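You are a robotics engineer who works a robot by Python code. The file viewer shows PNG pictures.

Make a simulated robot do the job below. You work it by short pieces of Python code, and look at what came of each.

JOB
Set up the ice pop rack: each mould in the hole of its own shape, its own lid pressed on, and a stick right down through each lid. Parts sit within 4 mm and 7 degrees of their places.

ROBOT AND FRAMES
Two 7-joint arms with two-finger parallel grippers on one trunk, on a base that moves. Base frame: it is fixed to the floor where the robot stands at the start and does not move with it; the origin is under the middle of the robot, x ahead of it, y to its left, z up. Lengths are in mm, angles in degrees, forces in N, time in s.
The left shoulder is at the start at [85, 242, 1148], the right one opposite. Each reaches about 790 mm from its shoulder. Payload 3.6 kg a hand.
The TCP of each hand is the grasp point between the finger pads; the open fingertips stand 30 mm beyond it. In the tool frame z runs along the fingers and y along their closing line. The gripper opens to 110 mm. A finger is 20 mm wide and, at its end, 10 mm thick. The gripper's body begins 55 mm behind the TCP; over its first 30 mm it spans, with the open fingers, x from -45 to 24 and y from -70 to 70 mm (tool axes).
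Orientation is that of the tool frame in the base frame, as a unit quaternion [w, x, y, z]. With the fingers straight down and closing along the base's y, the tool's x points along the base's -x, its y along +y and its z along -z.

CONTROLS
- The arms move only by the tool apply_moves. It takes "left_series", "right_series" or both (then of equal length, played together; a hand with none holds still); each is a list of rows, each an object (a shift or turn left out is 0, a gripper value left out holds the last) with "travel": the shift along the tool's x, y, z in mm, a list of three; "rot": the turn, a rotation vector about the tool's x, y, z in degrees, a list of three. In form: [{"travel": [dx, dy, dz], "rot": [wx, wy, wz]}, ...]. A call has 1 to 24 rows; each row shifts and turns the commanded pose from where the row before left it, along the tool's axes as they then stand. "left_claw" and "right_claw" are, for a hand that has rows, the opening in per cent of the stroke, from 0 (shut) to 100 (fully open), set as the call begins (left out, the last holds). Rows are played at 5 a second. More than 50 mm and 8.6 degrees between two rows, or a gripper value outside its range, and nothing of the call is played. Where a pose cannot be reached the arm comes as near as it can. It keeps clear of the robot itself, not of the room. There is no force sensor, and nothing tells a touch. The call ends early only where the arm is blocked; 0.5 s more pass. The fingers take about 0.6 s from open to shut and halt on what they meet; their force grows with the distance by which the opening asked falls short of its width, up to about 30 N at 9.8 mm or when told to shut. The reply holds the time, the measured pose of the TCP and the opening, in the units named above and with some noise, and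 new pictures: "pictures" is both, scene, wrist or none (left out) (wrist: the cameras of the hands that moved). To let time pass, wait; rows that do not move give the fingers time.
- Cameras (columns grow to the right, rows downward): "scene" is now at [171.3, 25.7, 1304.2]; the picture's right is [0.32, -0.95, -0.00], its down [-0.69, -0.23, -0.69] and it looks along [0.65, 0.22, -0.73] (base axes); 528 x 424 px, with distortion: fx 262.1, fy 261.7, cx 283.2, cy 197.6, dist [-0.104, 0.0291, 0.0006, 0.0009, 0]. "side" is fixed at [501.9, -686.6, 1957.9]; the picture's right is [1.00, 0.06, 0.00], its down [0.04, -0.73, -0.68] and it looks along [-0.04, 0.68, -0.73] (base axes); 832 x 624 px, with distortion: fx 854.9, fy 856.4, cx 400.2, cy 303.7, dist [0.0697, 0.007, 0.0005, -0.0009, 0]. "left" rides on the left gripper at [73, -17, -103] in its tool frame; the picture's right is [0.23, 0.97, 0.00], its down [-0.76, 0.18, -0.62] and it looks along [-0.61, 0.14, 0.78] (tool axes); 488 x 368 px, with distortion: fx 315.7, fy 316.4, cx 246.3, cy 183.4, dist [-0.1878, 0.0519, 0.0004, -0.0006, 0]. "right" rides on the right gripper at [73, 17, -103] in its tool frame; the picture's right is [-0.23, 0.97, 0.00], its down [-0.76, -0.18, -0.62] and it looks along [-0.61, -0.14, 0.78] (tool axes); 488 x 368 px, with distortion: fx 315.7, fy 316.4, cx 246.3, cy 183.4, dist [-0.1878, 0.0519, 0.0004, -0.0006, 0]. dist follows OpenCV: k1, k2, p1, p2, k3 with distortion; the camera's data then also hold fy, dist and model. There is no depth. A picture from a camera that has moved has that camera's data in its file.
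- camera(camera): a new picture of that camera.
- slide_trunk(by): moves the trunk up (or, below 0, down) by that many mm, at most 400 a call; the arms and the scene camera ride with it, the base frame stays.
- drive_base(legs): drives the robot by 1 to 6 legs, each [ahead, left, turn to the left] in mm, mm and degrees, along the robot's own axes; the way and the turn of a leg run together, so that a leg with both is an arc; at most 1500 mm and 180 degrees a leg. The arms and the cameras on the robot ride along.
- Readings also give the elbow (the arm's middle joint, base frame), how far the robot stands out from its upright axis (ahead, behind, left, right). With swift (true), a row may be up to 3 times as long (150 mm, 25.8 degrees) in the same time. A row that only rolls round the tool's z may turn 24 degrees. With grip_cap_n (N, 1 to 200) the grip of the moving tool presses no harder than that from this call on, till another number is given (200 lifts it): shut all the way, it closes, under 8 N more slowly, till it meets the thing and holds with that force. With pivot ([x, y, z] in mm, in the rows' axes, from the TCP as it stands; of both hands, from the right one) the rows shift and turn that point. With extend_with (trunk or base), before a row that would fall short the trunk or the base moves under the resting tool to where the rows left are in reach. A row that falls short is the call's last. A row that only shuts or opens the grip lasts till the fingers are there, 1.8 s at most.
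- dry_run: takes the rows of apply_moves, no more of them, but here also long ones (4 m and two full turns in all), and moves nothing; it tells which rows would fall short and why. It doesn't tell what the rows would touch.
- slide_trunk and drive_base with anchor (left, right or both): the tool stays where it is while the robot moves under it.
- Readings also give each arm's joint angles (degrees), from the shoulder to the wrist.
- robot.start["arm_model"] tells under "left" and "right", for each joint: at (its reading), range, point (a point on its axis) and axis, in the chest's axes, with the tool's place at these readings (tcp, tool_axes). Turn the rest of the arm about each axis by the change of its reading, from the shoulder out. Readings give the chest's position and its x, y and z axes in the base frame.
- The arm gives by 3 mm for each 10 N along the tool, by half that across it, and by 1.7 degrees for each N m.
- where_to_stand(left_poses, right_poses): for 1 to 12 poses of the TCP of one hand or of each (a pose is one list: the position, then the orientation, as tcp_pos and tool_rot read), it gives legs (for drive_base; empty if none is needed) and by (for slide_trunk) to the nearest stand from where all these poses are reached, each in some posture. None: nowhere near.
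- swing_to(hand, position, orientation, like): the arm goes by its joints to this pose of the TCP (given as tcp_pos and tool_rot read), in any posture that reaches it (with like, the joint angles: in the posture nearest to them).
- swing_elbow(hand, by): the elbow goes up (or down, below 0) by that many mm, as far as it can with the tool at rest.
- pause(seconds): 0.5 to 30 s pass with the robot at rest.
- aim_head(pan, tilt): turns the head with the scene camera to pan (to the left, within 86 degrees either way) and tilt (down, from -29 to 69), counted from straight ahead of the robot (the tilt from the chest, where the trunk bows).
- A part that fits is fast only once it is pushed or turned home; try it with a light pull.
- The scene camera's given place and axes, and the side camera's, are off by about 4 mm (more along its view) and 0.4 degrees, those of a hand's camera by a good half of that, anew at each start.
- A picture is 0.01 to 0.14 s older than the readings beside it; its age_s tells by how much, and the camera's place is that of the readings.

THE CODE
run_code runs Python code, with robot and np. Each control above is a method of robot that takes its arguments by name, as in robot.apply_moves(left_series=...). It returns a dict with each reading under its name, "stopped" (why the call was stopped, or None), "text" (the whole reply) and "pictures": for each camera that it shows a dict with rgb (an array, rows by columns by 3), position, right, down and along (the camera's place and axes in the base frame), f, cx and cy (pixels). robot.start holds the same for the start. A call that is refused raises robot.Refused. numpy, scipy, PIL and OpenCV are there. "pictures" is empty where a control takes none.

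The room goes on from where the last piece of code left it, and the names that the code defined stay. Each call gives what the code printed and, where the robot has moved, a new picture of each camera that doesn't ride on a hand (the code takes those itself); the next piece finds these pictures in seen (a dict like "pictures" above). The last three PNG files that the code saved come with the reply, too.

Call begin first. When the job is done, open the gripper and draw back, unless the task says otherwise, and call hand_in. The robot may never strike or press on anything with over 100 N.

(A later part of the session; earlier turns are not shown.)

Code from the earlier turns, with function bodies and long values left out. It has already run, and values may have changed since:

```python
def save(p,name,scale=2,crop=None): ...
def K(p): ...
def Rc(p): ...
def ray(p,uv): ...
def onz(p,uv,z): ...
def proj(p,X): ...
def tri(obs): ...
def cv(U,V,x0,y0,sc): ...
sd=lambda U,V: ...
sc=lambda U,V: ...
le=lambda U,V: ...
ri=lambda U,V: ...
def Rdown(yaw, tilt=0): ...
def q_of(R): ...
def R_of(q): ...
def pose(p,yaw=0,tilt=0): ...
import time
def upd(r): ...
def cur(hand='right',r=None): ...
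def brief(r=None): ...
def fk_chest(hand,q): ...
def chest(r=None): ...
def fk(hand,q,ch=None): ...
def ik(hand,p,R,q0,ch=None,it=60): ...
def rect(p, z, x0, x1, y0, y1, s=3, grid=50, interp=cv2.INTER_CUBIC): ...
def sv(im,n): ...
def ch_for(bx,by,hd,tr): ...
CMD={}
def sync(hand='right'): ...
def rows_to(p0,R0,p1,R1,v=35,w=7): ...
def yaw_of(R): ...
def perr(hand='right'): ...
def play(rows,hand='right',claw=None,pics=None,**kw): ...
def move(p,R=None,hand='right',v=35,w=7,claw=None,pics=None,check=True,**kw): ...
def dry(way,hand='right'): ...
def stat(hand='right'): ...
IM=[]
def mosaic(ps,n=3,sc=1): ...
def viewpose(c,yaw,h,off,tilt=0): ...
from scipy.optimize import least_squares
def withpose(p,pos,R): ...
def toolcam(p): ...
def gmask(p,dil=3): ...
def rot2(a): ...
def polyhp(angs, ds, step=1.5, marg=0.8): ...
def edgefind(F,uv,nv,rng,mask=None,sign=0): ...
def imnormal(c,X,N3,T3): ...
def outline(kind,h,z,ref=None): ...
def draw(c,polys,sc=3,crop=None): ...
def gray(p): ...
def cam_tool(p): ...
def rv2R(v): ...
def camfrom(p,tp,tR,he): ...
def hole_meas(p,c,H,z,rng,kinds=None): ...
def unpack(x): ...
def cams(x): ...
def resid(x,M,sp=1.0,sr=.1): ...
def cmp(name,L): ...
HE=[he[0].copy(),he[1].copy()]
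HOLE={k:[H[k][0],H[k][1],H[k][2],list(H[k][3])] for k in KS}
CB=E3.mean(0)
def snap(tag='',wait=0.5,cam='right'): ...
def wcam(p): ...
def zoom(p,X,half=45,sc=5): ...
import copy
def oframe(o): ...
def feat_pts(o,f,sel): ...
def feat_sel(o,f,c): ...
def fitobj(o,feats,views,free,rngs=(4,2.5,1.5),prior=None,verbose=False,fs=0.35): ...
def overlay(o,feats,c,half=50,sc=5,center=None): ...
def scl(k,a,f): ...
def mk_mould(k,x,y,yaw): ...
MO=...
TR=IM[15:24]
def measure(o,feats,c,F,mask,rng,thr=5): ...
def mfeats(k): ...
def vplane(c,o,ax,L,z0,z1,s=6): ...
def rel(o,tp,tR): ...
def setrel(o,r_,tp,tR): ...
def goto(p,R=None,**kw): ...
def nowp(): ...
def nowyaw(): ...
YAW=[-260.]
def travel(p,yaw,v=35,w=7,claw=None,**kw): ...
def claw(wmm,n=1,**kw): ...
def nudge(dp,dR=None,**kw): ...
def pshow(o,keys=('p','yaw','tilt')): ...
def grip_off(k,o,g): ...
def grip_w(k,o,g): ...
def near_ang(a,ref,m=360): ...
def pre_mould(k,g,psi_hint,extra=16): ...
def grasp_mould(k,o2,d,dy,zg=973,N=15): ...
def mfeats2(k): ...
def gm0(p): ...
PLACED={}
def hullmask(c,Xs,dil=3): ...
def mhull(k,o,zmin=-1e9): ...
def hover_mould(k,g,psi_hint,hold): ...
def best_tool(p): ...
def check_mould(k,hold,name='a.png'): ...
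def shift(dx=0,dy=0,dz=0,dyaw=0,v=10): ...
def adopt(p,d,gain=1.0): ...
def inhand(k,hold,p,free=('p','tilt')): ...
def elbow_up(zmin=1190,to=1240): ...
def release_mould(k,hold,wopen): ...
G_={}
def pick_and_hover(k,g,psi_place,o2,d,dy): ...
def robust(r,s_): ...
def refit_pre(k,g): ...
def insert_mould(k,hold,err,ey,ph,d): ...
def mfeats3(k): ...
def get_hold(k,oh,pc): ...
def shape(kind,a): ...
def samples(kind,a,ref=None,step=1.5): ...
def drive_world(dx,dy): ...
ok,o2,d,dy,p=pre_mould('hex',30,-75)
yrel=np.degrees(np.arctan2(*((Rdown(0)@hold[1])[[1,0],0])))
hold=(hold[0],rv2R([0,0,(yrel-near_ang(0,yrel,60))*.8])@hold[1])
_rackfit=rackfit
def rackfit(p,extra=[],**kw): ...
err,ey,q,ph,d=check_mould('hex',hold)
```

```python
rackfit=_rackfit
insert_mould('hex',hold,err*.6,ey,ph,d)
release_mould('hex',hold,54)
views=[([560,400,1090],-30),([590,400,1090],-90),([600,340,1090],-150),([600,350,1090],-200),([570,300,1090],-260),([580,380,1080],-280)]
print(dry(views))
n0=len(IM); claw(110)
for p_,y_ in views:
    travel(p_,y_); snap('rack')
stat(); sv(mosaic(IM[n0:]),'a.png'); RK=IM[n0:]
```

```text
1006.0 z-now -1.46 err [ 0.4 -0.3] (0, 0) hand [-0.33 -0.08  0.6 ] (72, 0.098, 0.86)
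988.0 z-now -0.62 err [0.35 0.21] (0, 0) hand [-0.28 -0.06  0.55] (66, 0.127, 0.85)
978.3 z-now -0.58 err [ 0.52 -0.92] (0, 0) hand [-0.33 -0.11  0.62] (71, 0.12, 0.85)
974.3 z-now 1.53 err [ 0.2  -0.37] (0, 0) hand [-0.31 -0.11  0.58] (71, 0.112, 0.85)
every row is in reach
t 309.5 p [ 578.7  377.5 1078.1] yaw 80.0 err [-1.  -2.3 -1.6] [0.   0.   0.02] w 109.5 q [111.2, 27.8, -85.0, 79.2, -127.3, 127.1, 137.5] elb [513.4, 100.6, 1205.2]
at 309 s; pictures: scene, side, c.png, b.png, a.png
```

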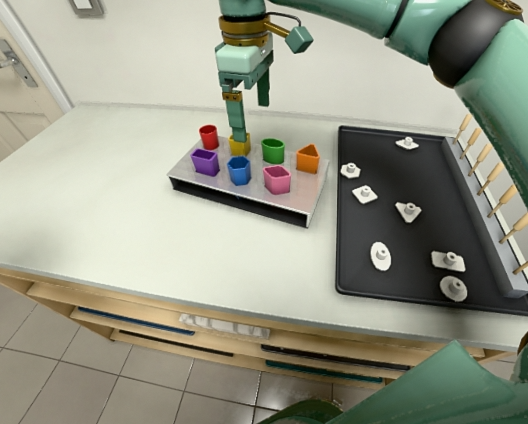

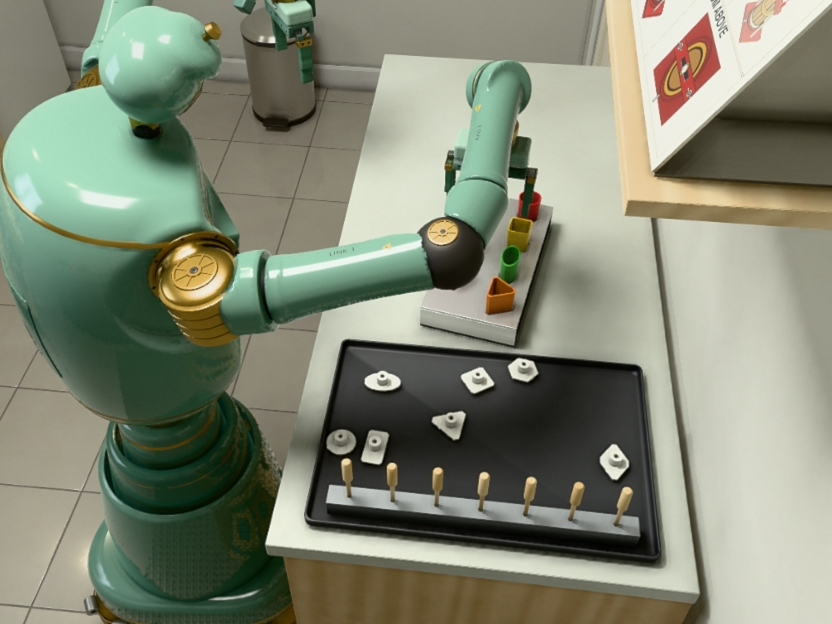

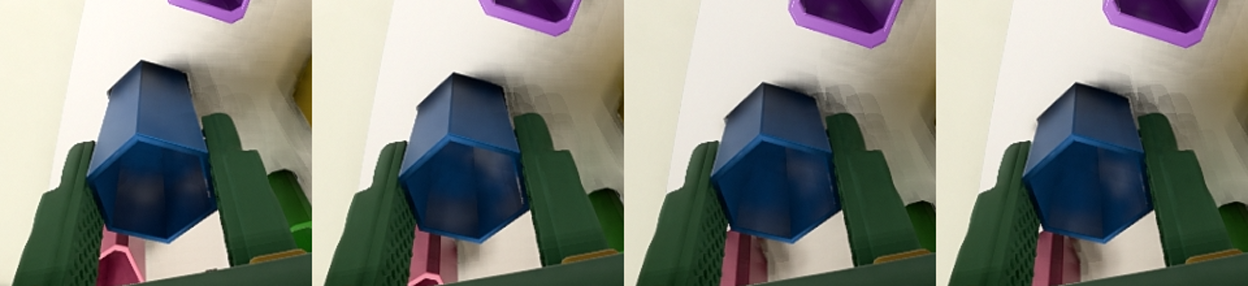

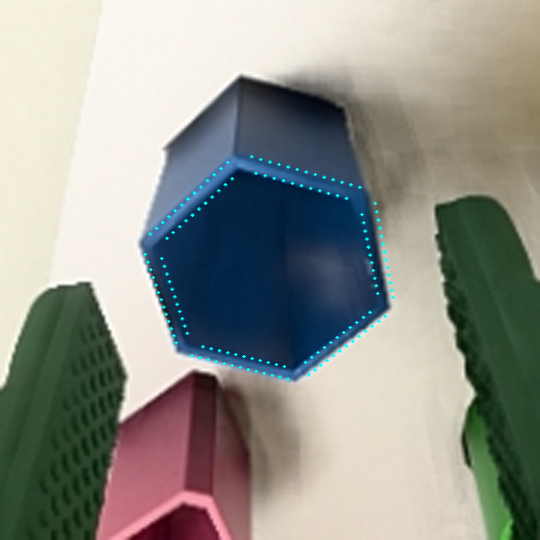

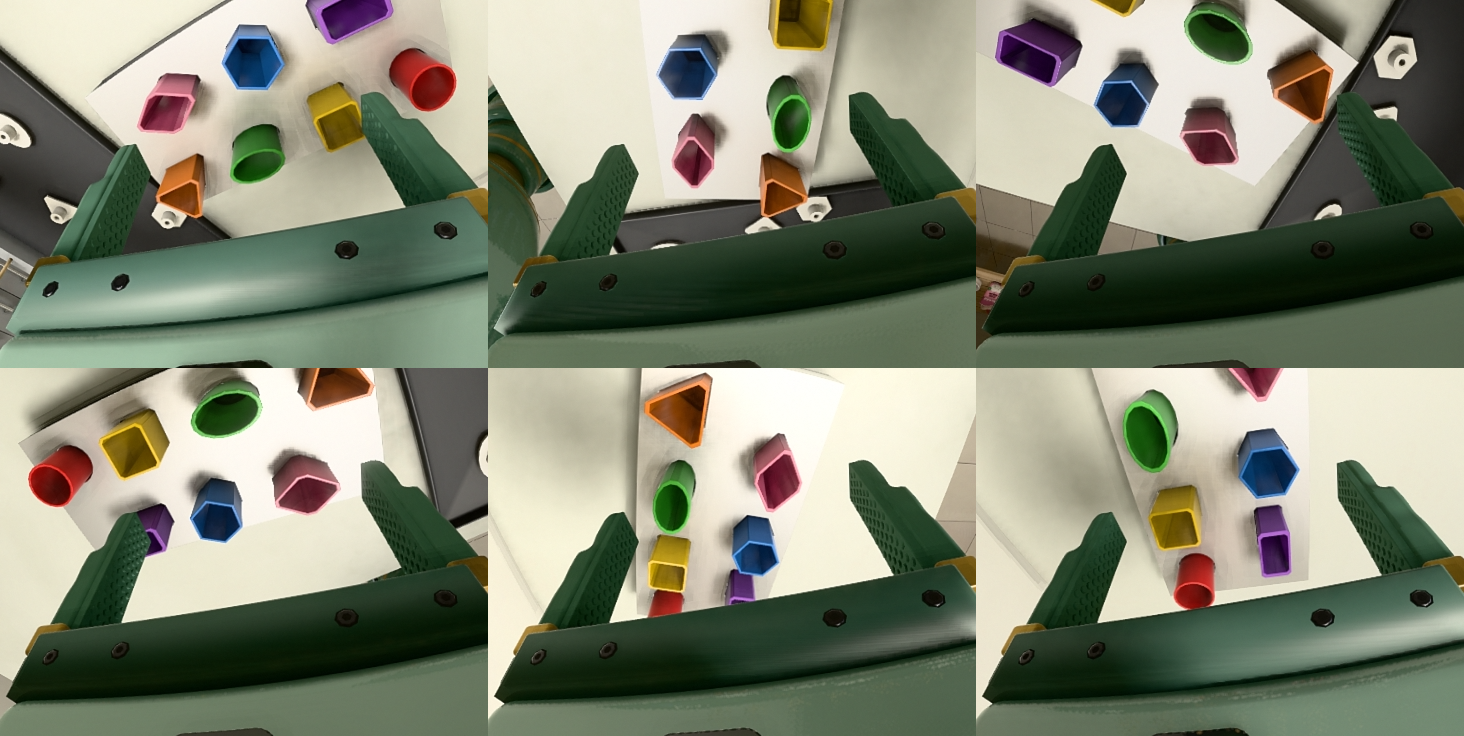

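```python
def bundle(objs,pics,rngs=(3,2,1.5),sp=.4,sr=.06,maskf=None,shared=None,verbose=True):
    """objs: {name:(o,feats,free,prior)}; shared: list of (key,idx,sigma) common to all objects"""
    O={n:copy.deepcopy(v[0]) for n,v in objs.items()}; ix=[];sig=[];xp=[]
    for n,(o,feats,free,prior) in objs.items():
        for k in free:
            for kk,i in ([(k,i) for i in range(len(o[k]))] if isinstance(k,str) else [k]):
                ix.append(([n],kk,i)); sig.append(prior.get((kk,i),prior.get(kk,10.))); xp.append(o[kk][i])
    for kk,i,s_ in shared or []:
        ix.append((list(O),kk,i)); sig.append(s_); xp.append(np.mean([o[kk][i] for o in O.values()]))
    no=len(ix); nv_=len(pics); xp=np.r_[xp,np.zeros(6*nv_)]; sig=np.r_[sig,np.tile([sp]*3+[sr]*3,nv_)]
    base=[best_tool(p) for p in pics]; Fs=[p['rgb'].astype(float) for p in pics]
    def setx(x):
        for (ns,k,i),v in zip(ix,x):
            for n in ns: O[n][k][i]=float(v)
        return [camfrom(p,b[0]+d[:3],rv2R(d[3:])@b[1],HE) for p,b,d in zip(pics,base,x[no:].reshape(-1,6))]
    x=xp.copy()
    for rng in rngs:
        cs=setx(x); ME=[]
        for j,(p,c) in enumerate(zip(pics,cs)):
            m0=gmask(p)
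            for n in O:
                uv=proj(c,np.array(O[n]['p'])); e=(np.array(O[n]['p'])-c['position'])@Rc(c)
                if e[2]<30 or np.abs(e[:2]/e[2]).max()>1.1: continue
                m=m0|maskf(c,n,O) if maskf else m0
                ms=measure(O[n],objs[n][1],c,Fs[j],m,rng)
                if ms: ME.append((j,n,ms,np.vstack([a[2] for a in ms]),np.vstack([a[3] for a in ms])))
        def block(cs,e): 
            j,n,ms,uv,nv=e; X=np.vstack([feat_pts(O[n],f,sel)[0] for f,sel,_,_ in ms]); return ((proj(cs[j],X)-uv)*nv).sum(1)
        for it in range(4):
            cs=setx(x); R0=[block(cs,e) for e in ME]; offs=np.r_[0,np.cumsum([len(r) for r in R0])]; r0=np.concatenate(R0)
            J=np.zeros((len(r0),len(x)))
            for a in range(len(x)):
                x1=x.copy(); x1[a]+=1e-3; cs1=setx(x1)
                for b,e in enumerate(ME):
                    if (a<no and e[1] in ix[a][0]) or (a>=no and e[0]==(a-no)//6): J[offs[b]:offs[b+1],a]=(block(cs1,e)-R0[b])/1e-3
            w=1/(1+(r0/max(.3,rng/5))**2)/.6**2
            A=(J*w[:,None]).T@J+np.diag(1/sig**2); x=x-np.linalg.solve(A,J.T@(w*r0)+(x-xp)/sig**2)
    cs=setx(x); sd=np.sqrt(np.diag(np.linalg.inv(A)))
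    for n in O:
        r=np.concatenate([block(cs,e) for e in ME if e[1]==n]+[np.zeros(0)]); O[n]['q']=(len(r),round(float(np.median(np.abs(r))),3) if len(r) else 9)
    if verbose: print('view corr std',x[no:].reshape(-1,6).std(0))
    return O,cs,x[no:].reshape(-1,6)
def rimfeats(k): return [('ring',k,'so','zt','far',0),('ring',k,'si','zt','near',1),('ring',k,'si','zt','far',1)]
objs={k:(PLACED[k],rimfeats(k),['p','so','si']+([] if k=='circ' else ['yaw']),{'so':.4,'si':.4,'yaw':1,'p':3}) for k in PLACED}
t0=time.time(); O,cs,D=bundle(objs,RK,maskf=lambda c,n,O:np.zeros((368,488),bool)); print(time.time()-t0)
for k,o in O.items(): pshow(o,('p','yaw','so','si')); print('    off',k,np.array(o['p'][:2])-HOLE[k][:2],round(o['yaw'][0]-HOLE[k][2],2))
sv(draw(cs[3],[feat_pts(o,f,feat_sel(o,f,cs[3]))[0] for k,o in O.items() for f in rimfeats(k)],3.5,(10,0,400,200)),'a.png')
```

```text
view corr std [0.46 0.32 0.32 0.02 0.02 0.02]
19.030576467514038
(470, 0.081) p [642.1  426.66 972.99] yaw [-14.33] so [16.45  2.85] si [16.35  2.62]
    off sq [-0.85 -0.34] 0.14
(474, 0.084) p [603.88 276.77 973.01] yaw [-14.46] so [13.98 25.88] si [13.85 22.48]
    off tri [-0.23  0.01] 0.01
(578, 0.075) p [537.32 334.06 972.92] yaw [75.57] so [15.2  55.77 26.78 18.28] si [15.15 55.89 23.51 15.88]
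    off dia [ 0.57 -0.11] 0.05
(156, 0.105) p [662.48 502.38 973.08] yaw [-14.47] so [19.6] si [17.67]
    off circ [0.15 0.21] 0.0
(269, 0.076) p [575.25 484.07 972.97] yaw [76.14] so [25.01 11.52  2.55] si [21.12 11.44  2.55]
    off rect [-0.26 -0.39] 0.61
(332, 0.148) p [623.83 351.68 973.09] yaw [75.51] so [26.25 13.57] si [22.71 13.56]
    off oval [ 0.24 -0.22] -0.02
(611, 0.079) p [556.12 409.53 972.94] yaw [-14.15] so [17.45] si [17.36]
    off hex [-0.08  0.24] 0.32
at 309 s; pictures: a.png
```

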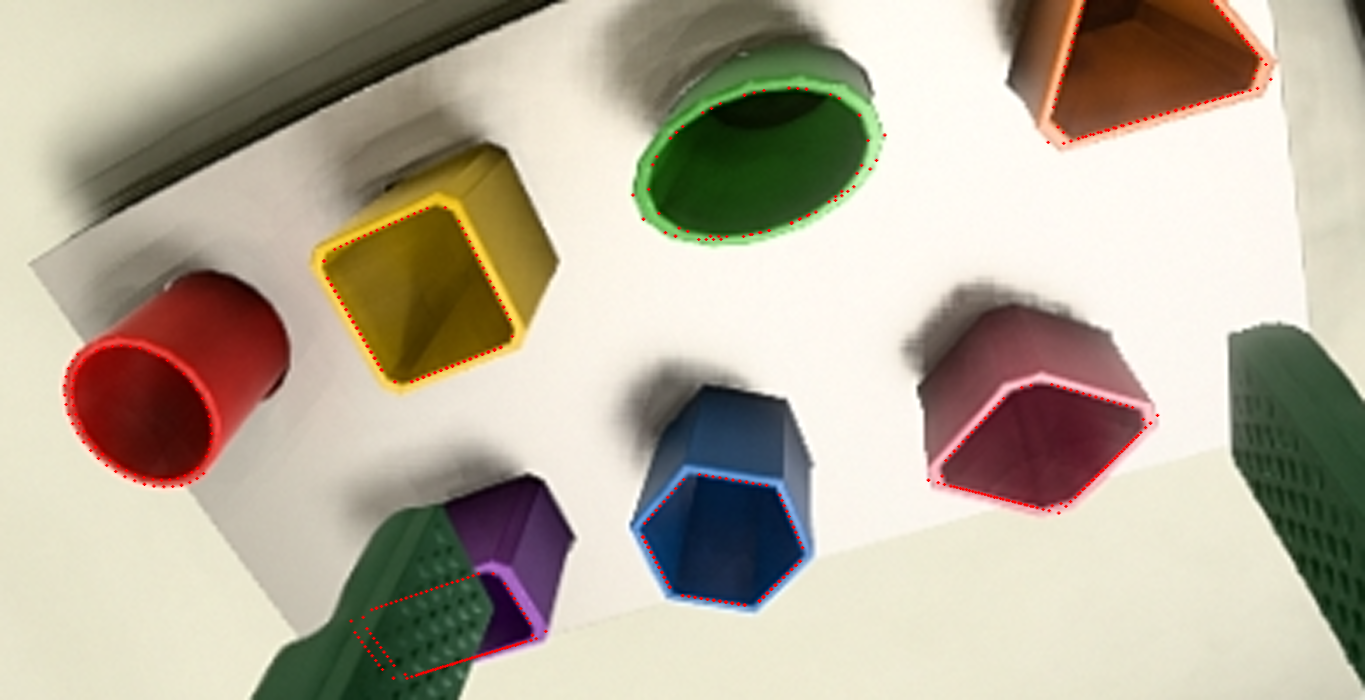

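```python
for k in PLACED:
    for a in('p','yaw','si'): PLACED[k][a]=O[k][a]
    PLACED[k]['so']=MO[k]['so']
ZRIM=973.0
views=[([600,130,1040],-260),([620,130,1030],-190),([600,150,1030],-120),([560,110,1030],-60),([700,70,1050],-50),([740,50,1050],-100),([720,20,1050],-140)]
print(dry([([600,200,1080],-270)]+views))
n0=len(IM); travel([600,200,1080],-270)
for p_,y_ in views:
    travel(p_,y_); snap('lids')
stat(); sv(mosaic(IM[n0:]),'a.png'); LV=IM[n0:]
sv(mosaic([zoom(LV[0],[575,149,900],45,5),zoom(LV[1],[575,149,900],45,5),zoom(LV[2],[645,172,900],45,5),zoom(LV[3],[531,62,900],45,5),zoom(LV[4],[770,10,900],45,5),zoom(LV[5],[770,10,900],45,5)]),'b.png')
```

```text
every row is in reach
t 327.9 p [ 718.8   18.2 1048.6] yaw -140.1 err [-0.9 -1.6 -1.1] [ 0.36  0.01 -0.12] w 109.5 q [118.1, 68.8, -98.7, 71.9, -129.2, 123.7, -50.2] elb [464.5, -111.2, 1190.9]
at 328 s; pictures: scene, side, a.png, b.png
```

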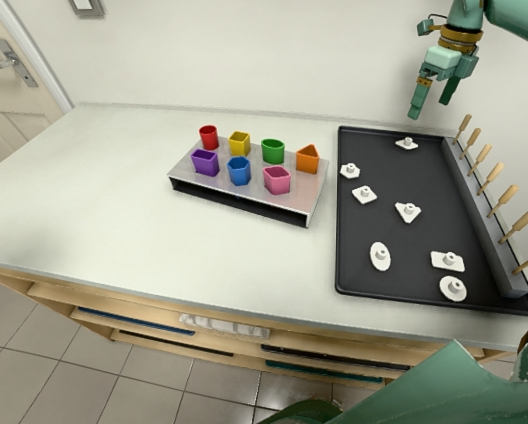

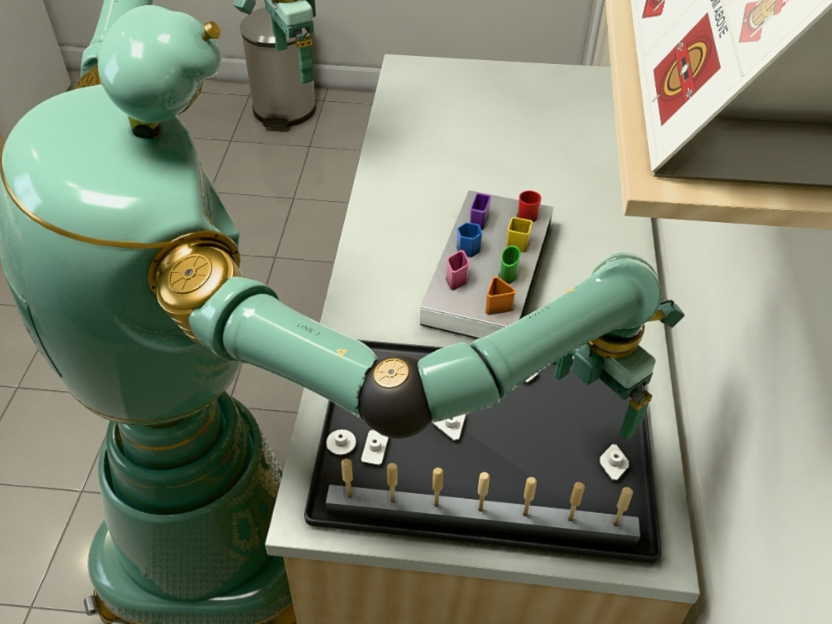

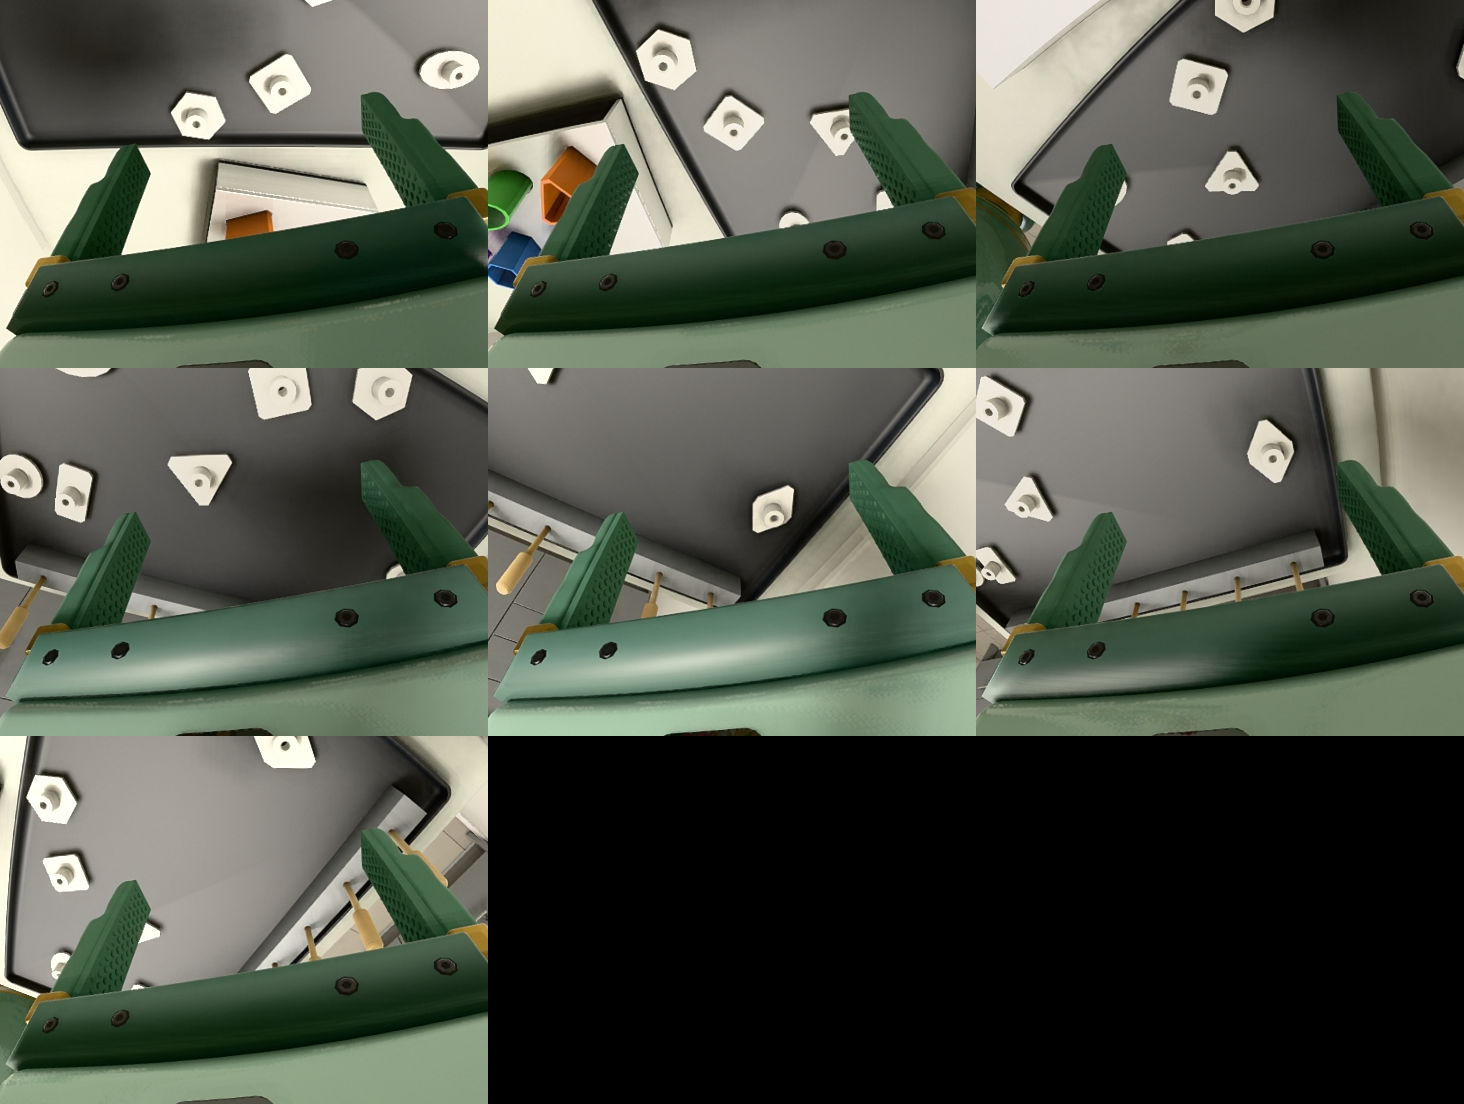

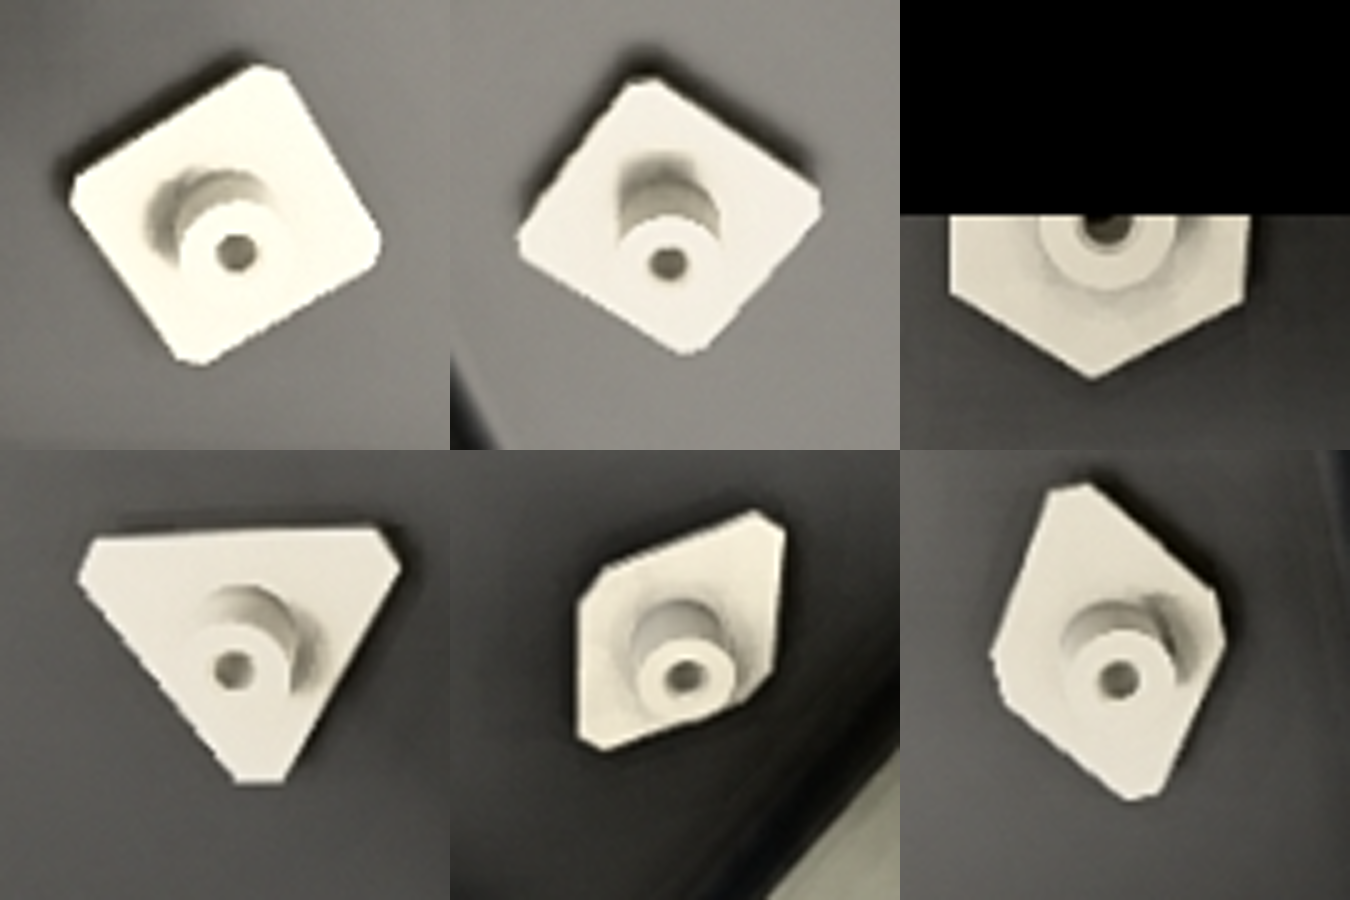

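```python
def lfeats(k): return [('ring',k,'sf','z0','far',-1),('ring',k,'sf','zf','near',-1),('ring','circ','rh','hk','all',1),('ring','circ','rk','hk','near',-1),('ring','circ','rk','z0','near',1)]
def mk_lid(k,x,y,yaw): return dict(p=[x,y,895.],tilt=[0,0],yaw=[yaw],z0=[0.],zf=[-2.],sf=scl(k,MO[k]['so'],1.1),hk=[12.],rk=[8.5],rh=[3.2])
LID={'dia':mk_lid('dia',770,12,84),'hex':mk_lid('hex',645,173,-12),'sq':mk_lid('sq',574,151,33),'tri':mk_lid('tri',532,64,47),'oval':mk_lid('oval',424,137,0),'rect':mk_lid('rect',422,17,86),'circ':mk_lid('circ',372,24,0)}
pics=LV+[TR[1],TR[3],TR[6],TR[7],TR[8]]
vs=[(wcam(p),gmask(p)) for p in pics]
for k in LID:
    LID[k]=fitobj(LID[k],lfeats(k)[:2],vs,['p']+([] if k=='circ' else ['yaw']),rngs=(5,3)); pshow(LID[k])
objs={k:(LID[k],lfeats(k),['p','sf']+([] if k=='circ' else ['yaw']),{'sf':1,'yaw':2,'p':3}) for k in LID}
t0=time.time(); O,cs,D=bundle(objs,pics,rngs=(3.5,2.5,1.5),shared=[('zf',0,2),('hk',0,3),('rk',0,1),('rh',0,1)]); print(time.time()-t0)
for k,o in O.items(): print(k,end=' '); pshow(o,('p','yaw','sf','zf','hk','rk','rh'))
sv(mosaic([overlay(O[k],lfeats(k),cs[j],40,4) for k,j in [('dia',5),('hex',1),('sq',0),('tri',3),('oval',0),('rect',3),('circ',7)]],4),'a.png')
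```

```text
(367, 0.415, 0.65) p [768.49  13.54 892.44] yaw [84.3] tilt [0 0]
(524, 0.562, 0.52) p [644.61 176.25 892.42] yaw [-14.42] tilt [0 0]
(752, 0.515, 0.57) p [572.42 151.05 892.59] yaw [30.43] tilt [0 0]
(822, 0.319, 0.78) p [532.06  66.46 893.18] yaw [47.67] tilt [0 0]
(280, 0.335, 0.69) p [424.69 139.42 893.33] yaw [0.42] tilt [0 0]
(550, 0.295, 0.83) p [422.23  19.03 893.22] yaw [81.43] tilt [0 0]
(228, 0.405, 0.68) p [371.01  25.27 891.88] yaw [0] tilt [0 0]
view corr std [0.45 0.52 0.3  0.03 0.03 0.03]
72.9139952659607
dia (756, 0.134) p [768.3   14.19 892.45] yaw [84.07] sf [19.1  55.99 29.31 20.  ] zf [-0.31] hk [14.04] rk [8.75] rh [3.06]
hex (1040, 0.141) p [644.49 175.63 892.44] yaw [-14.4] sf [21.18] zf [-0.31] hk [14.04] rk [8.75] rh [3.06]
sq (1515, 0.109) p [572.44 150.83 892.28] yaw [30.49] sf [20.2   3.42] zf [-0.31] hk [14.04] rk [8.75] rh [3.06]
tri (1541, 0.116) p [532.28  66.26 892.13] yaw [47.64] sf [17.76 28.55] zf [-0.31] hk [14.04] rk [8.75] rh [3.06]
oval (702, 0.126) p [424.58 139.41 892.34] yaw [0.19] sf [28.98 17.37] zf [-0.31] hk [14.04] rk [8.75] rh [3.06]
rect (1157, 0.113) p [422.27  18.83 892.01] yaw [81.36] sf [27.97 15.27  3.5 ] zf [-0.31] hk [14.04] rk [8.75] rh [3.06]
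circ (685, 0.145) p [371.61  24.96 892.07] yaw [0] sf [21.54] zf [-0.31] hk [14.04] rk [8.75] rh [3.06]
at 328 s; pictures: a.png
```

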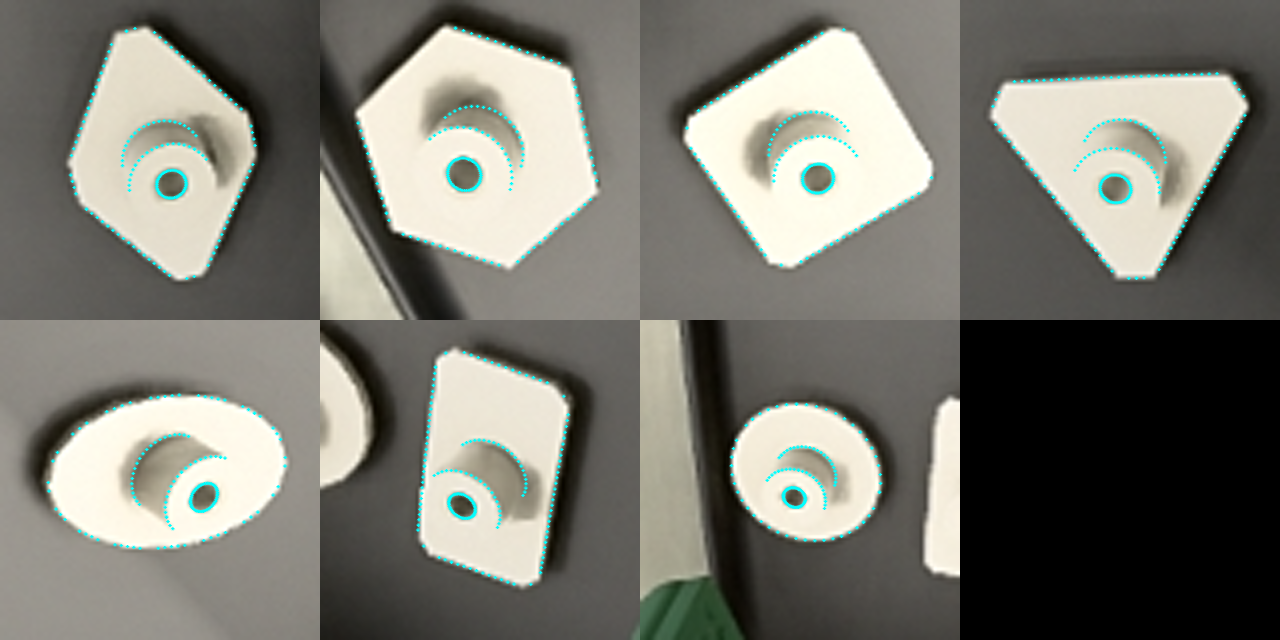

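```python
for k in LID: LID[k]=O[k]; LID[k]['p'][2]=892.3
def fitobj(o,feats,views,free,rngs=(4,2.5,1.5),prior=None,fs=0.35):
    o=copy.deepcopy(o); ix=[]
    for k in free:
        if isinstance(k,str): ix+=[(k,i) for i in range(len(o[k]))]
        else: ix.append(k)
    prior=prior or {}; sig=np.array([prior.get((k,i),prior.get(k,20.)) for k,i in ix]); xp=np.array([o[k][i] for k,i in ix],float)
    def setx(x):
        for (k,i),v in zip(ix,x): o[k][i]=float(v)
    x=xp.copy(); Fs=[c['rgb'].astype(float) for c,m in views]
    for rng in rngs:
        Ms=[measure(o,feats,c,F,m,rng) for (c,m),F in zip(views,Fs)]
        def raw(x):
            setx(x); r=[np.zeros(0)]
            for (c,m),ms in zip(views,Ms):
                if not ms: continue
                X=np.vstack([feat_pts(o,f,sel)[0] for f,sel,uv,nv in ms]); r.append(((proj(c,X)-np.vstack([m[2] for m in ms]))*np.vstack([m[3] for m in ms])).sum(1))
            return np.concatenate(r)
        sol=least_squares(lambda x:np.r_[robust(raw(x),max(fs,rng/5)),(x-xp)/sig*.6],x,max_nfev=20); x=sol.x; r=raw(x)
    o['q']=(len(r),round(float(np.median(np.abs(r))),3),round(float(np.mean(np.abs(r)<.6)),2)) if len(r) else (0,9,0)
    return o
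YC=-0.45   # finger mid-plane in my tool frame
def pre_lid(k,psi,zsafe=1045):
    o=LID[k]; p0=nowp()
    if p0[2]<zsafe: travel([p0[0],p0[1],zsafe],YAW[0])
    travel([*o['p'][:2],zsafe],psi,claw=32/1.1); travel([*o['p'][:2],952],psi); stat()
    return look_lid(k)
def look_lid(k):
    o=LID[k]; p=snap('prelid'); c=wcam(p)
    o2=fitobj(o,lfeats(k),[(c,gmask(p))],['p']+([] if k=='circ' else ['yaw']),rngs=(5,3,2),prior={('p',2):.5}); pshow(o2)
    tp,tR=best_tool(p); r_=tR.T@(np.array(o2['p'])-tp); d=np.array(o2['p'])-tp-tR@[0,YC,r_[2]]
    ok=o2['q'][0]>100 and o2['q'][1]<.4 and np.linalg.norm(np.array(o2['p'])-o['p'])<3
    print('ok',ok,'rel',r_,'corr',d[:2]); sv(overlay(o2,lfeats(k),c,90,4),'a.png'); return ok,o2,d[:2],r_[2],p
travel([740,20,1050],-90)
ok,o2,d,dz,p=pre_lid('dia',-90)
w=p['w']/2; tc=toolcam(p)
fl=[np.array([[x,YC+sg*w,30] for x in np.linspace(-10,10,11)]) for sg in(1,-1)]+[np.array([[x,YC+sg*w,z] for z in np.linspace(-30,30,31)]) for sg in(1,-1) for x in(-10,10)]
sv(draw(tc,fl,6,(150,80,340,230)),'b.png')
```

```text
t 332.4 p [766.6  11.9 951.1] yaw -90.0 err [-1.4  -2.09 -0.6 ] [ 0.16  0.   -0.  ] w 49.6 q [104.1, 60.9, -99.6, 53.8, -117.4, 104.0, -100.1] elb [485.8, -69.2, 1161.3]
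(151, 0.262, 0.86) p [768.19  12.81 891.79] yaw [83.92] tilt [0 0]
ok True rel [-1.32  0.4  59.82] corr [ 0.85 -1.32]
at 333 s; pictures: scene, side, a.png, b.png
```

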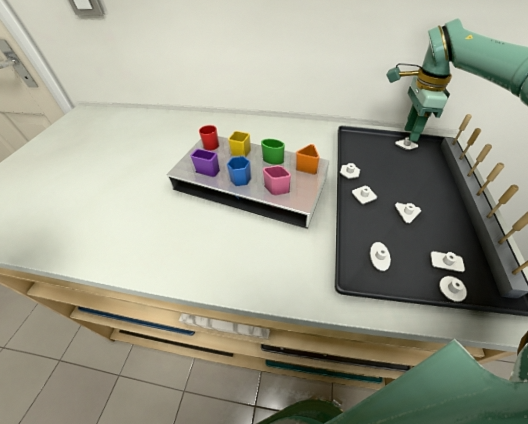

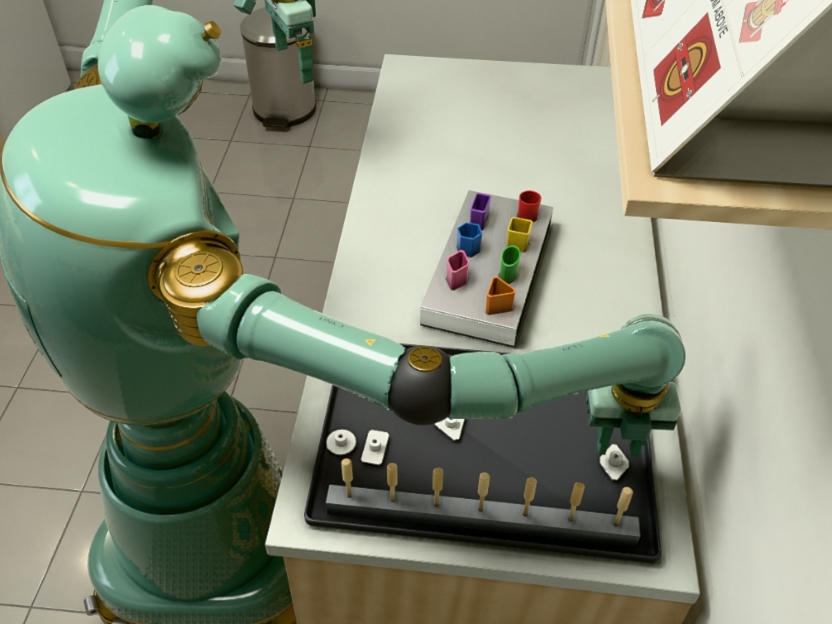

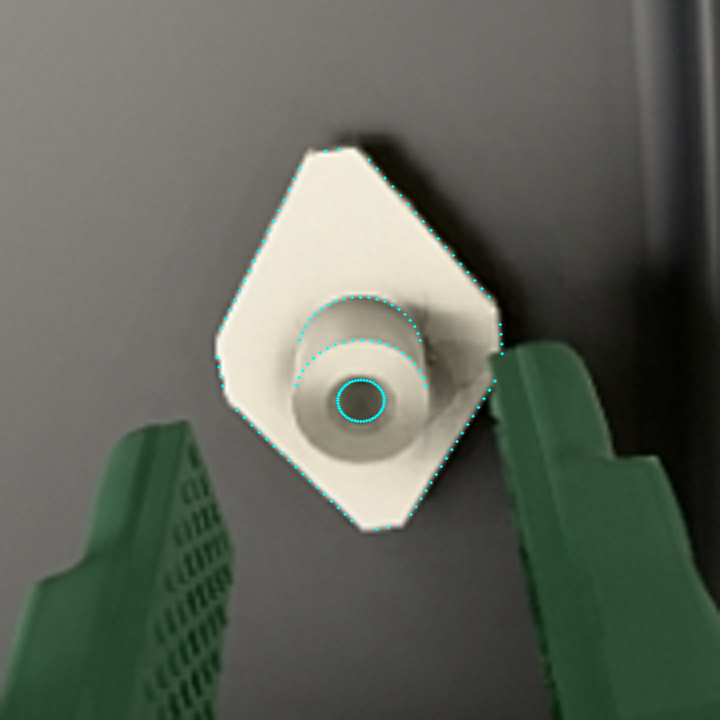

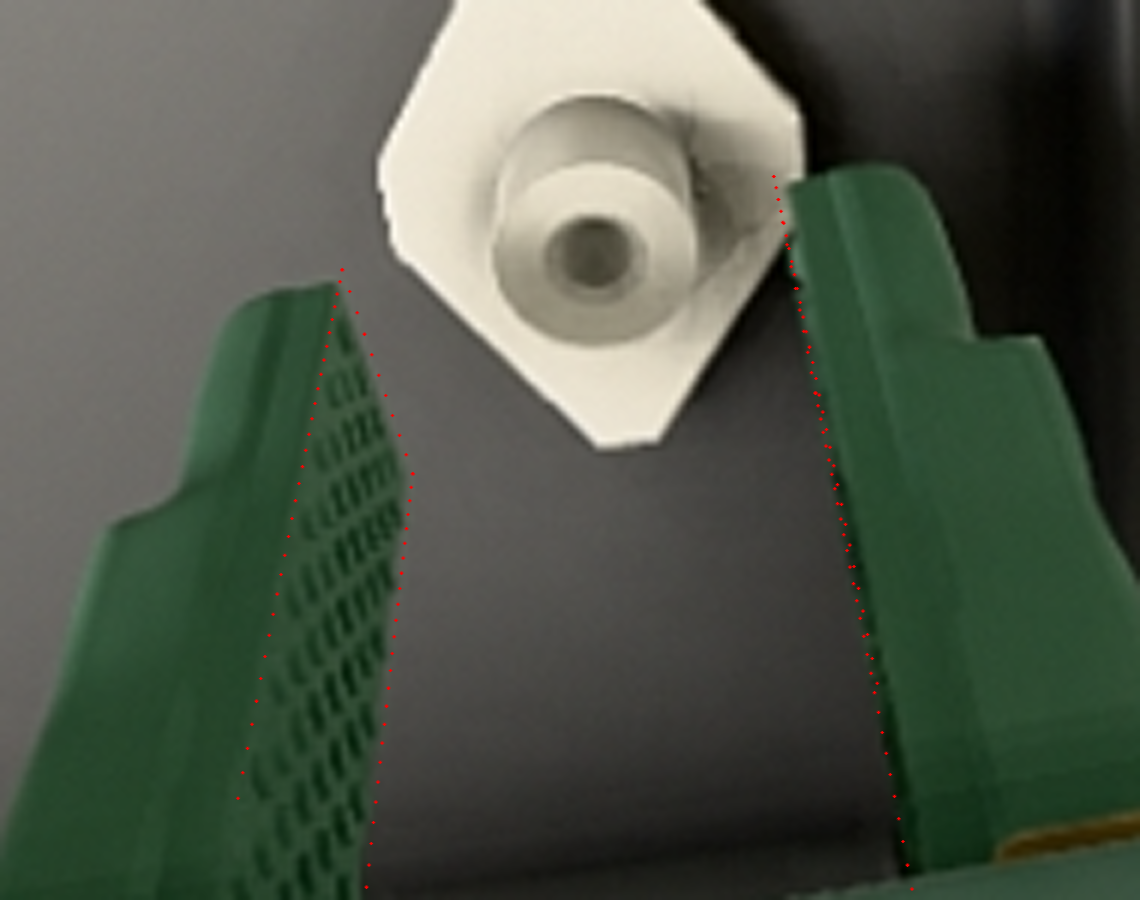

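```python
def hfeats(k): return [('ring',k,'sf','z0','far',-1),('ring',k,'sf','zf','near',-1),('ring','circ','rh','hk','near',1),('ring','circ','rk','hk','near',-1),('ring','circ','rk','z0','near',1)]
def grasp_lid(k,o2,d,dz,N=20):
    shift(d[0],d[1],0); shift(0,0,-(dz-36),v=10); claw(32)
    LID[k]=o2; p=snap('lid36'); tp,tR=best_tool(p)
    o3=fitobj(o2,hfeats(k),[(wcam(p),gmask(p,1))],['p']+([] if k=='circ' else ['yaw']),rngs=(4,3,2),prior={('p',2):.5}); r_=rel(o3,tp,tR)[0]; print('at36',o3['q'],r_,p['w'])
    assert np.linalg.norm(r_[:2])<3 and o3['q'][0]>50
    e=tR@[r_[0],r_[1]-YC,0]; shift(e[0],e[1],-(r_[2]-30.8),v=4)
    pa=snap('lidopen'); o4=fitobj(o3,hfeats(k),[(wcam(pa),gmask(pa,1))],['p']+([] if k=='circ' else ['yaw']),rngs=(3,2),prior={('p',2):.5}); ra=rel(o4,*best_tool(pa)); print('open',o4['q'],ra[0])
    claw(0,grip_cap_n=N); upd(robot.pause(seconds=.5)); stat()
    shift(0,0,10,v=6); shift(0,0,25,v=15); pc=snap('lidheld'); tt=best_tool(pc)
    oh=fitobj(setrel(o4,(np.array([ra[0][0],YC,ra[0][2]]),ra[1]),*tt),hfeats(k),[(wcam(pc),gmask(pc,1))],['p','tilt']+([] if k=='circ' else ['yaw']),rngs=(3,2,1.5),prior={('p',2):.4,'tilt':.5})
    hold=rel(oh,*tt); G_['hold']=hold; print('held',oh['q'],hold[0],'tilt',np.array(oh['tilt']),'dyaw %.2f'%(oh['yaw'][0]-o4['yaw'][0]),'w',pc['w'])
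    sv(np.hstack([overlay(o4,hfeats(k),wcam(pa),70,4),overlay(oh,hfeats(k),wcam(pc),70,4)]),'c.png'); return hold
hold=grasp_lid('dia',o2,d,dz)
```

```text
at36 (106, 0.193, 0.73) [-0.81 -0.67 36.28] 31.5
open (103, 0.222, 0.72) [ 0.75 -0.32 31.57]
t 338.3 p [766.1  10.8 923.3] yaw -90.0 err [-2.53 -1.06  0.9 ] [ 0.08  0.08 -0.  ] w 17.1 q [99.9, 60.4, -98.4, 52.7, -115.5, 99.8, -98.9] elb [492.8, -68.6, 1143.5]
held (73, 0.171, 0.89) [ 0.87 -0.48 31.51] tilt [-0.51 -0.07] dyaw -0.73 w 17.1
at 340 s; pictures: scene, side, c.png
```

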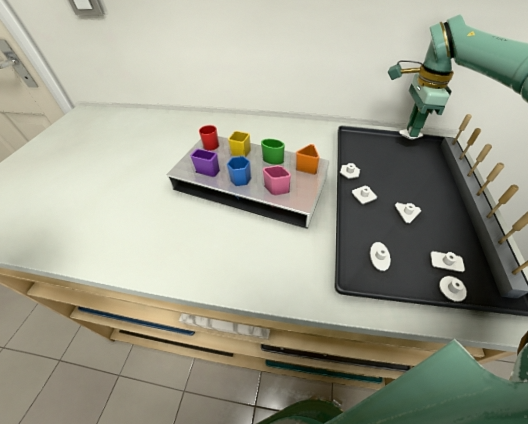

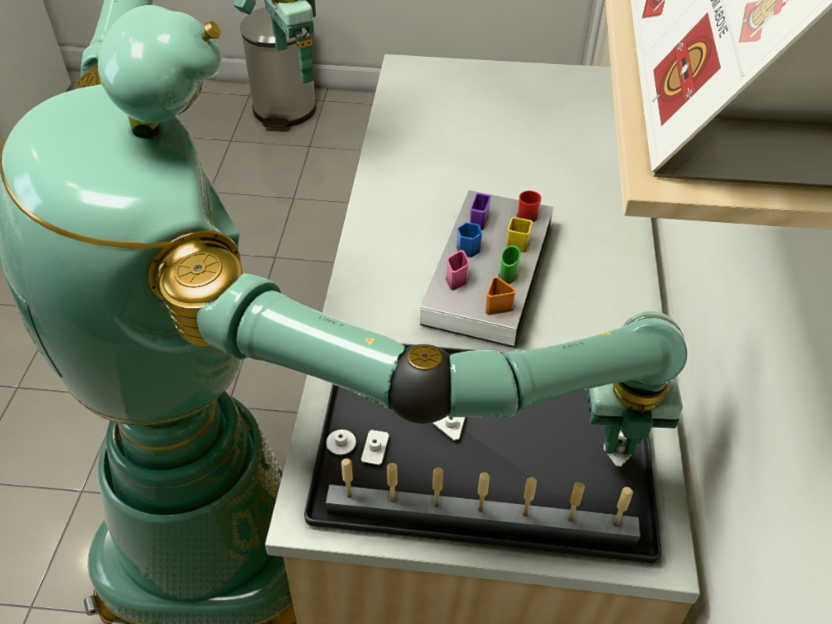

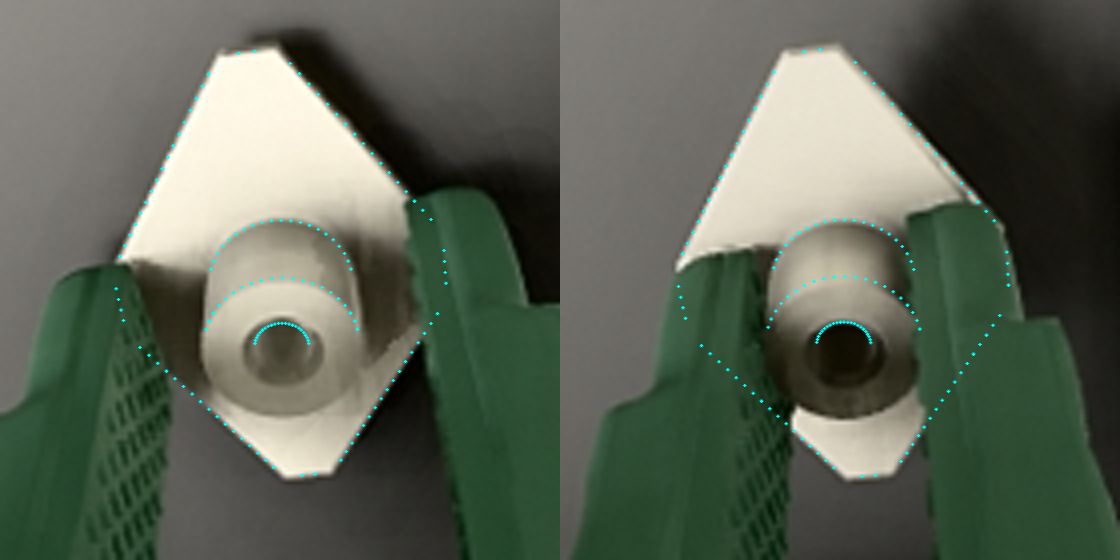

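```python
LIDON={}; STICKIN={}
def lhull(k,o,grow=0):
    p,R=oframe(o); A=shape(k,o['sf'])[0]; B=shape('circ',o['rk'])[0]
    return [np.vstack([np.c_[A,np.zeros(len(A))],np.c_[A,np.full(len(A),-2.)],np.c_[A*.8,np.full(len(A),-6.5)]])@R.T+p, np.vstack([np.c_[B,np.zeros(len(B))],np.c_[B,np.full(len(B),14.)]])@R.T+p]
def rimf(k): return [('ring',k,'si','zt','near',1),('ring',k,'si','zt','far',1)]
def lidf(k): return [('ring',k,'sf','z0','far',0),('ring',k,'sf','zf','near',-1),('ring','circ','rk','hk','near',-1),('ring','circ','rk','z0','near',1)]
def scenefit(p,occ=[],rngs=(3.5,2.5,1.5),prior=(.8,.8,.5,.08),only=None,wt={}):
    tp,tR=best_tool(p); d=np.zeros(4); F=p['rgb'].astype(float)
    def cam(d): return camfrom(p,tp+d[:3],rv2R([0,0,d[3]])@tR,HE)
    m0=gmask(p,2)|hullmask(cam(d),occ,1); cnt={}
    for rng in rngs:
        c=cam(d); XX=[np.zeros((0,3))];UV=[np.zeros((0,2))];NV=[np.zeros((0,2))];WW=[np.zeros(0)]
        for k in PLACED:
            if only and k not in only: continue
            o,ft=(LIDON[k],lidf(k)) if k in LIDON else (PLACED[k],rimf(k))
            e=(np.array(o['p'])-c['position'])@Rc(c)
            if e[2]<40 or np.abs(e[:2]/e[2]).max()>1.1: continue
            m=m0|hullmask(c,[X for kk in LIDON if kk!=k for X in lhull(kk,LIDON[kk])]+list(STICKIN.values()),2)
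            ms=measure(o,ft,c,F,m,rng); cnt[k]=sum(len(a[1]) for a in ms)
            for f,sel,uv,nv in ms: XX.append(feat_pts(o,f,sel)[0]);UV.append(uv);NV.append(nv);WW.append(np.full(len(uv),wt.get(k,1.)))
        XX=np.vstack(XX);UV=np.vstack(UV);NV=np.vstack(NV);WW=np.concatenate(WW)
        if len(XX)==0: return d,(0,0),(tp,tR),cam(d)
        sol=least_squares(lambda d:np.r_[WW*robust(((proj(cam(d),XX)-UV)*NV).sum(1),max(.3,rng/5)),d/np.array(prior)*.6],d); d=sol.x
    r=sol.fun[:-4]/WW; return d,(len(r),round(float(np.median(np.abs(r))),3),{k:v for k,v in cnt.items() if v}),(tp+d[:3],rv2R([0,0,d[3]])@tR),cam(d)
def scene_overlay(c,extra=[],crop=(60,0,440,230),sc=3):
    Xs=[]
    for k in PLACED:
        o,ft=(LIDON[k],lidf(k)) if k in LIDON else (PLACED[k],rimf(k))
        e=(np.array(o['p'])-c['position'])@Rc(c)
        if e[2]<40 or np.abs(e[:2]/e[2]).max()>1.1: continue
        Xs+=[feat_pts(o,f,s_)[0] for f in ft for s_ in [feat_sel(o,f,c)] if len(s_)]
    return draw(c,Xs+extra,sc,crop)
SYM={'sq':90,'hex':60,'tri':120,'circ':360}
def check_lid(k,hold,name='a.png'):
    p=snap('lidhover'); oh=setrel(LID[k],hold,*best_tool(p)); d,q,tt,c=scenefit(p,lhull(k,oh)); oh=setrel(LID[k],hold,*tt)
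    plug=tt[0]+tt[1]@(hold[0]+hold[1]@[0,0,-4.]); err=np.array(PLACED[k]['p'][:2])-plug[:2]
    ey=0 if k=='circ' else near_ang(PLACED[k]['yaw'][0]-oh['yaw'][0],0,SYM.get(k,180)); hgt=oh['p'][2]-ZRIM
    print('fit',d,q,'err',err,'eyaw %.2f'%ey,'height %.2f'%hgt,'tilt',np.array(oh['tilt']),'true-now',tt[0]-nowp())
    if name: sv(scene_overlay(c,[feat_pts(oh,f,feat_sel(oh,f,c))[0] for f in hfeats(k)[:2]]),name)
    return err,ey,hgt,q,p,tt
def hover_lid(k,hold,psi_hint,h=22):
    yrel=np.degrees(np.arctan2(*((Rdown(0)@hold[1])[[1,0],0])))
    psi=psi_hint if k=='circ' else near_ang(PLACED[k]['yaw'][0]-yrel,psi_hint,SYM.get(k,180))
    xy=np.array(PLACED[k]['p'][:2])-(Rdown(psi)@hold[0])[:2]
    p0=nowp(); travel([p0[0],p0[1],1050],YAW[0]); travel([*xy,1050],psi); travel([*xy,ZRIM+h+hold[0][2]],psi,v=15); print('psi %.1f'%psi); stat()
    return check_lid(k,hold)
err,ey,hgt,q,ph,tt=hover_lid('dia',hold,-100)
```

```text
psi -97.9
t 345.4 p [ 537.   332.1 1027.6] yaw -98.2 err [-0.38 -0.84  1.39] [ 0.01  0.16 -0.31] w 17.1 q [109.1, 38.7, -89.6, 100.5, -120.8, 116.1, -28.5] elb [517.1, 42.1, 1192.2]
fit [ 0.85  0.75 -0.02  0.07] (97, 0.086, {'tri': 69, 'oval': 28}) err [-0.82 -1.25] eyaw 0.27 height 23.56 tilt [-0.43  0.06] true-now [0.92 1.26 1.56]
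at 346 s; pictures: scene, side, a.png
```

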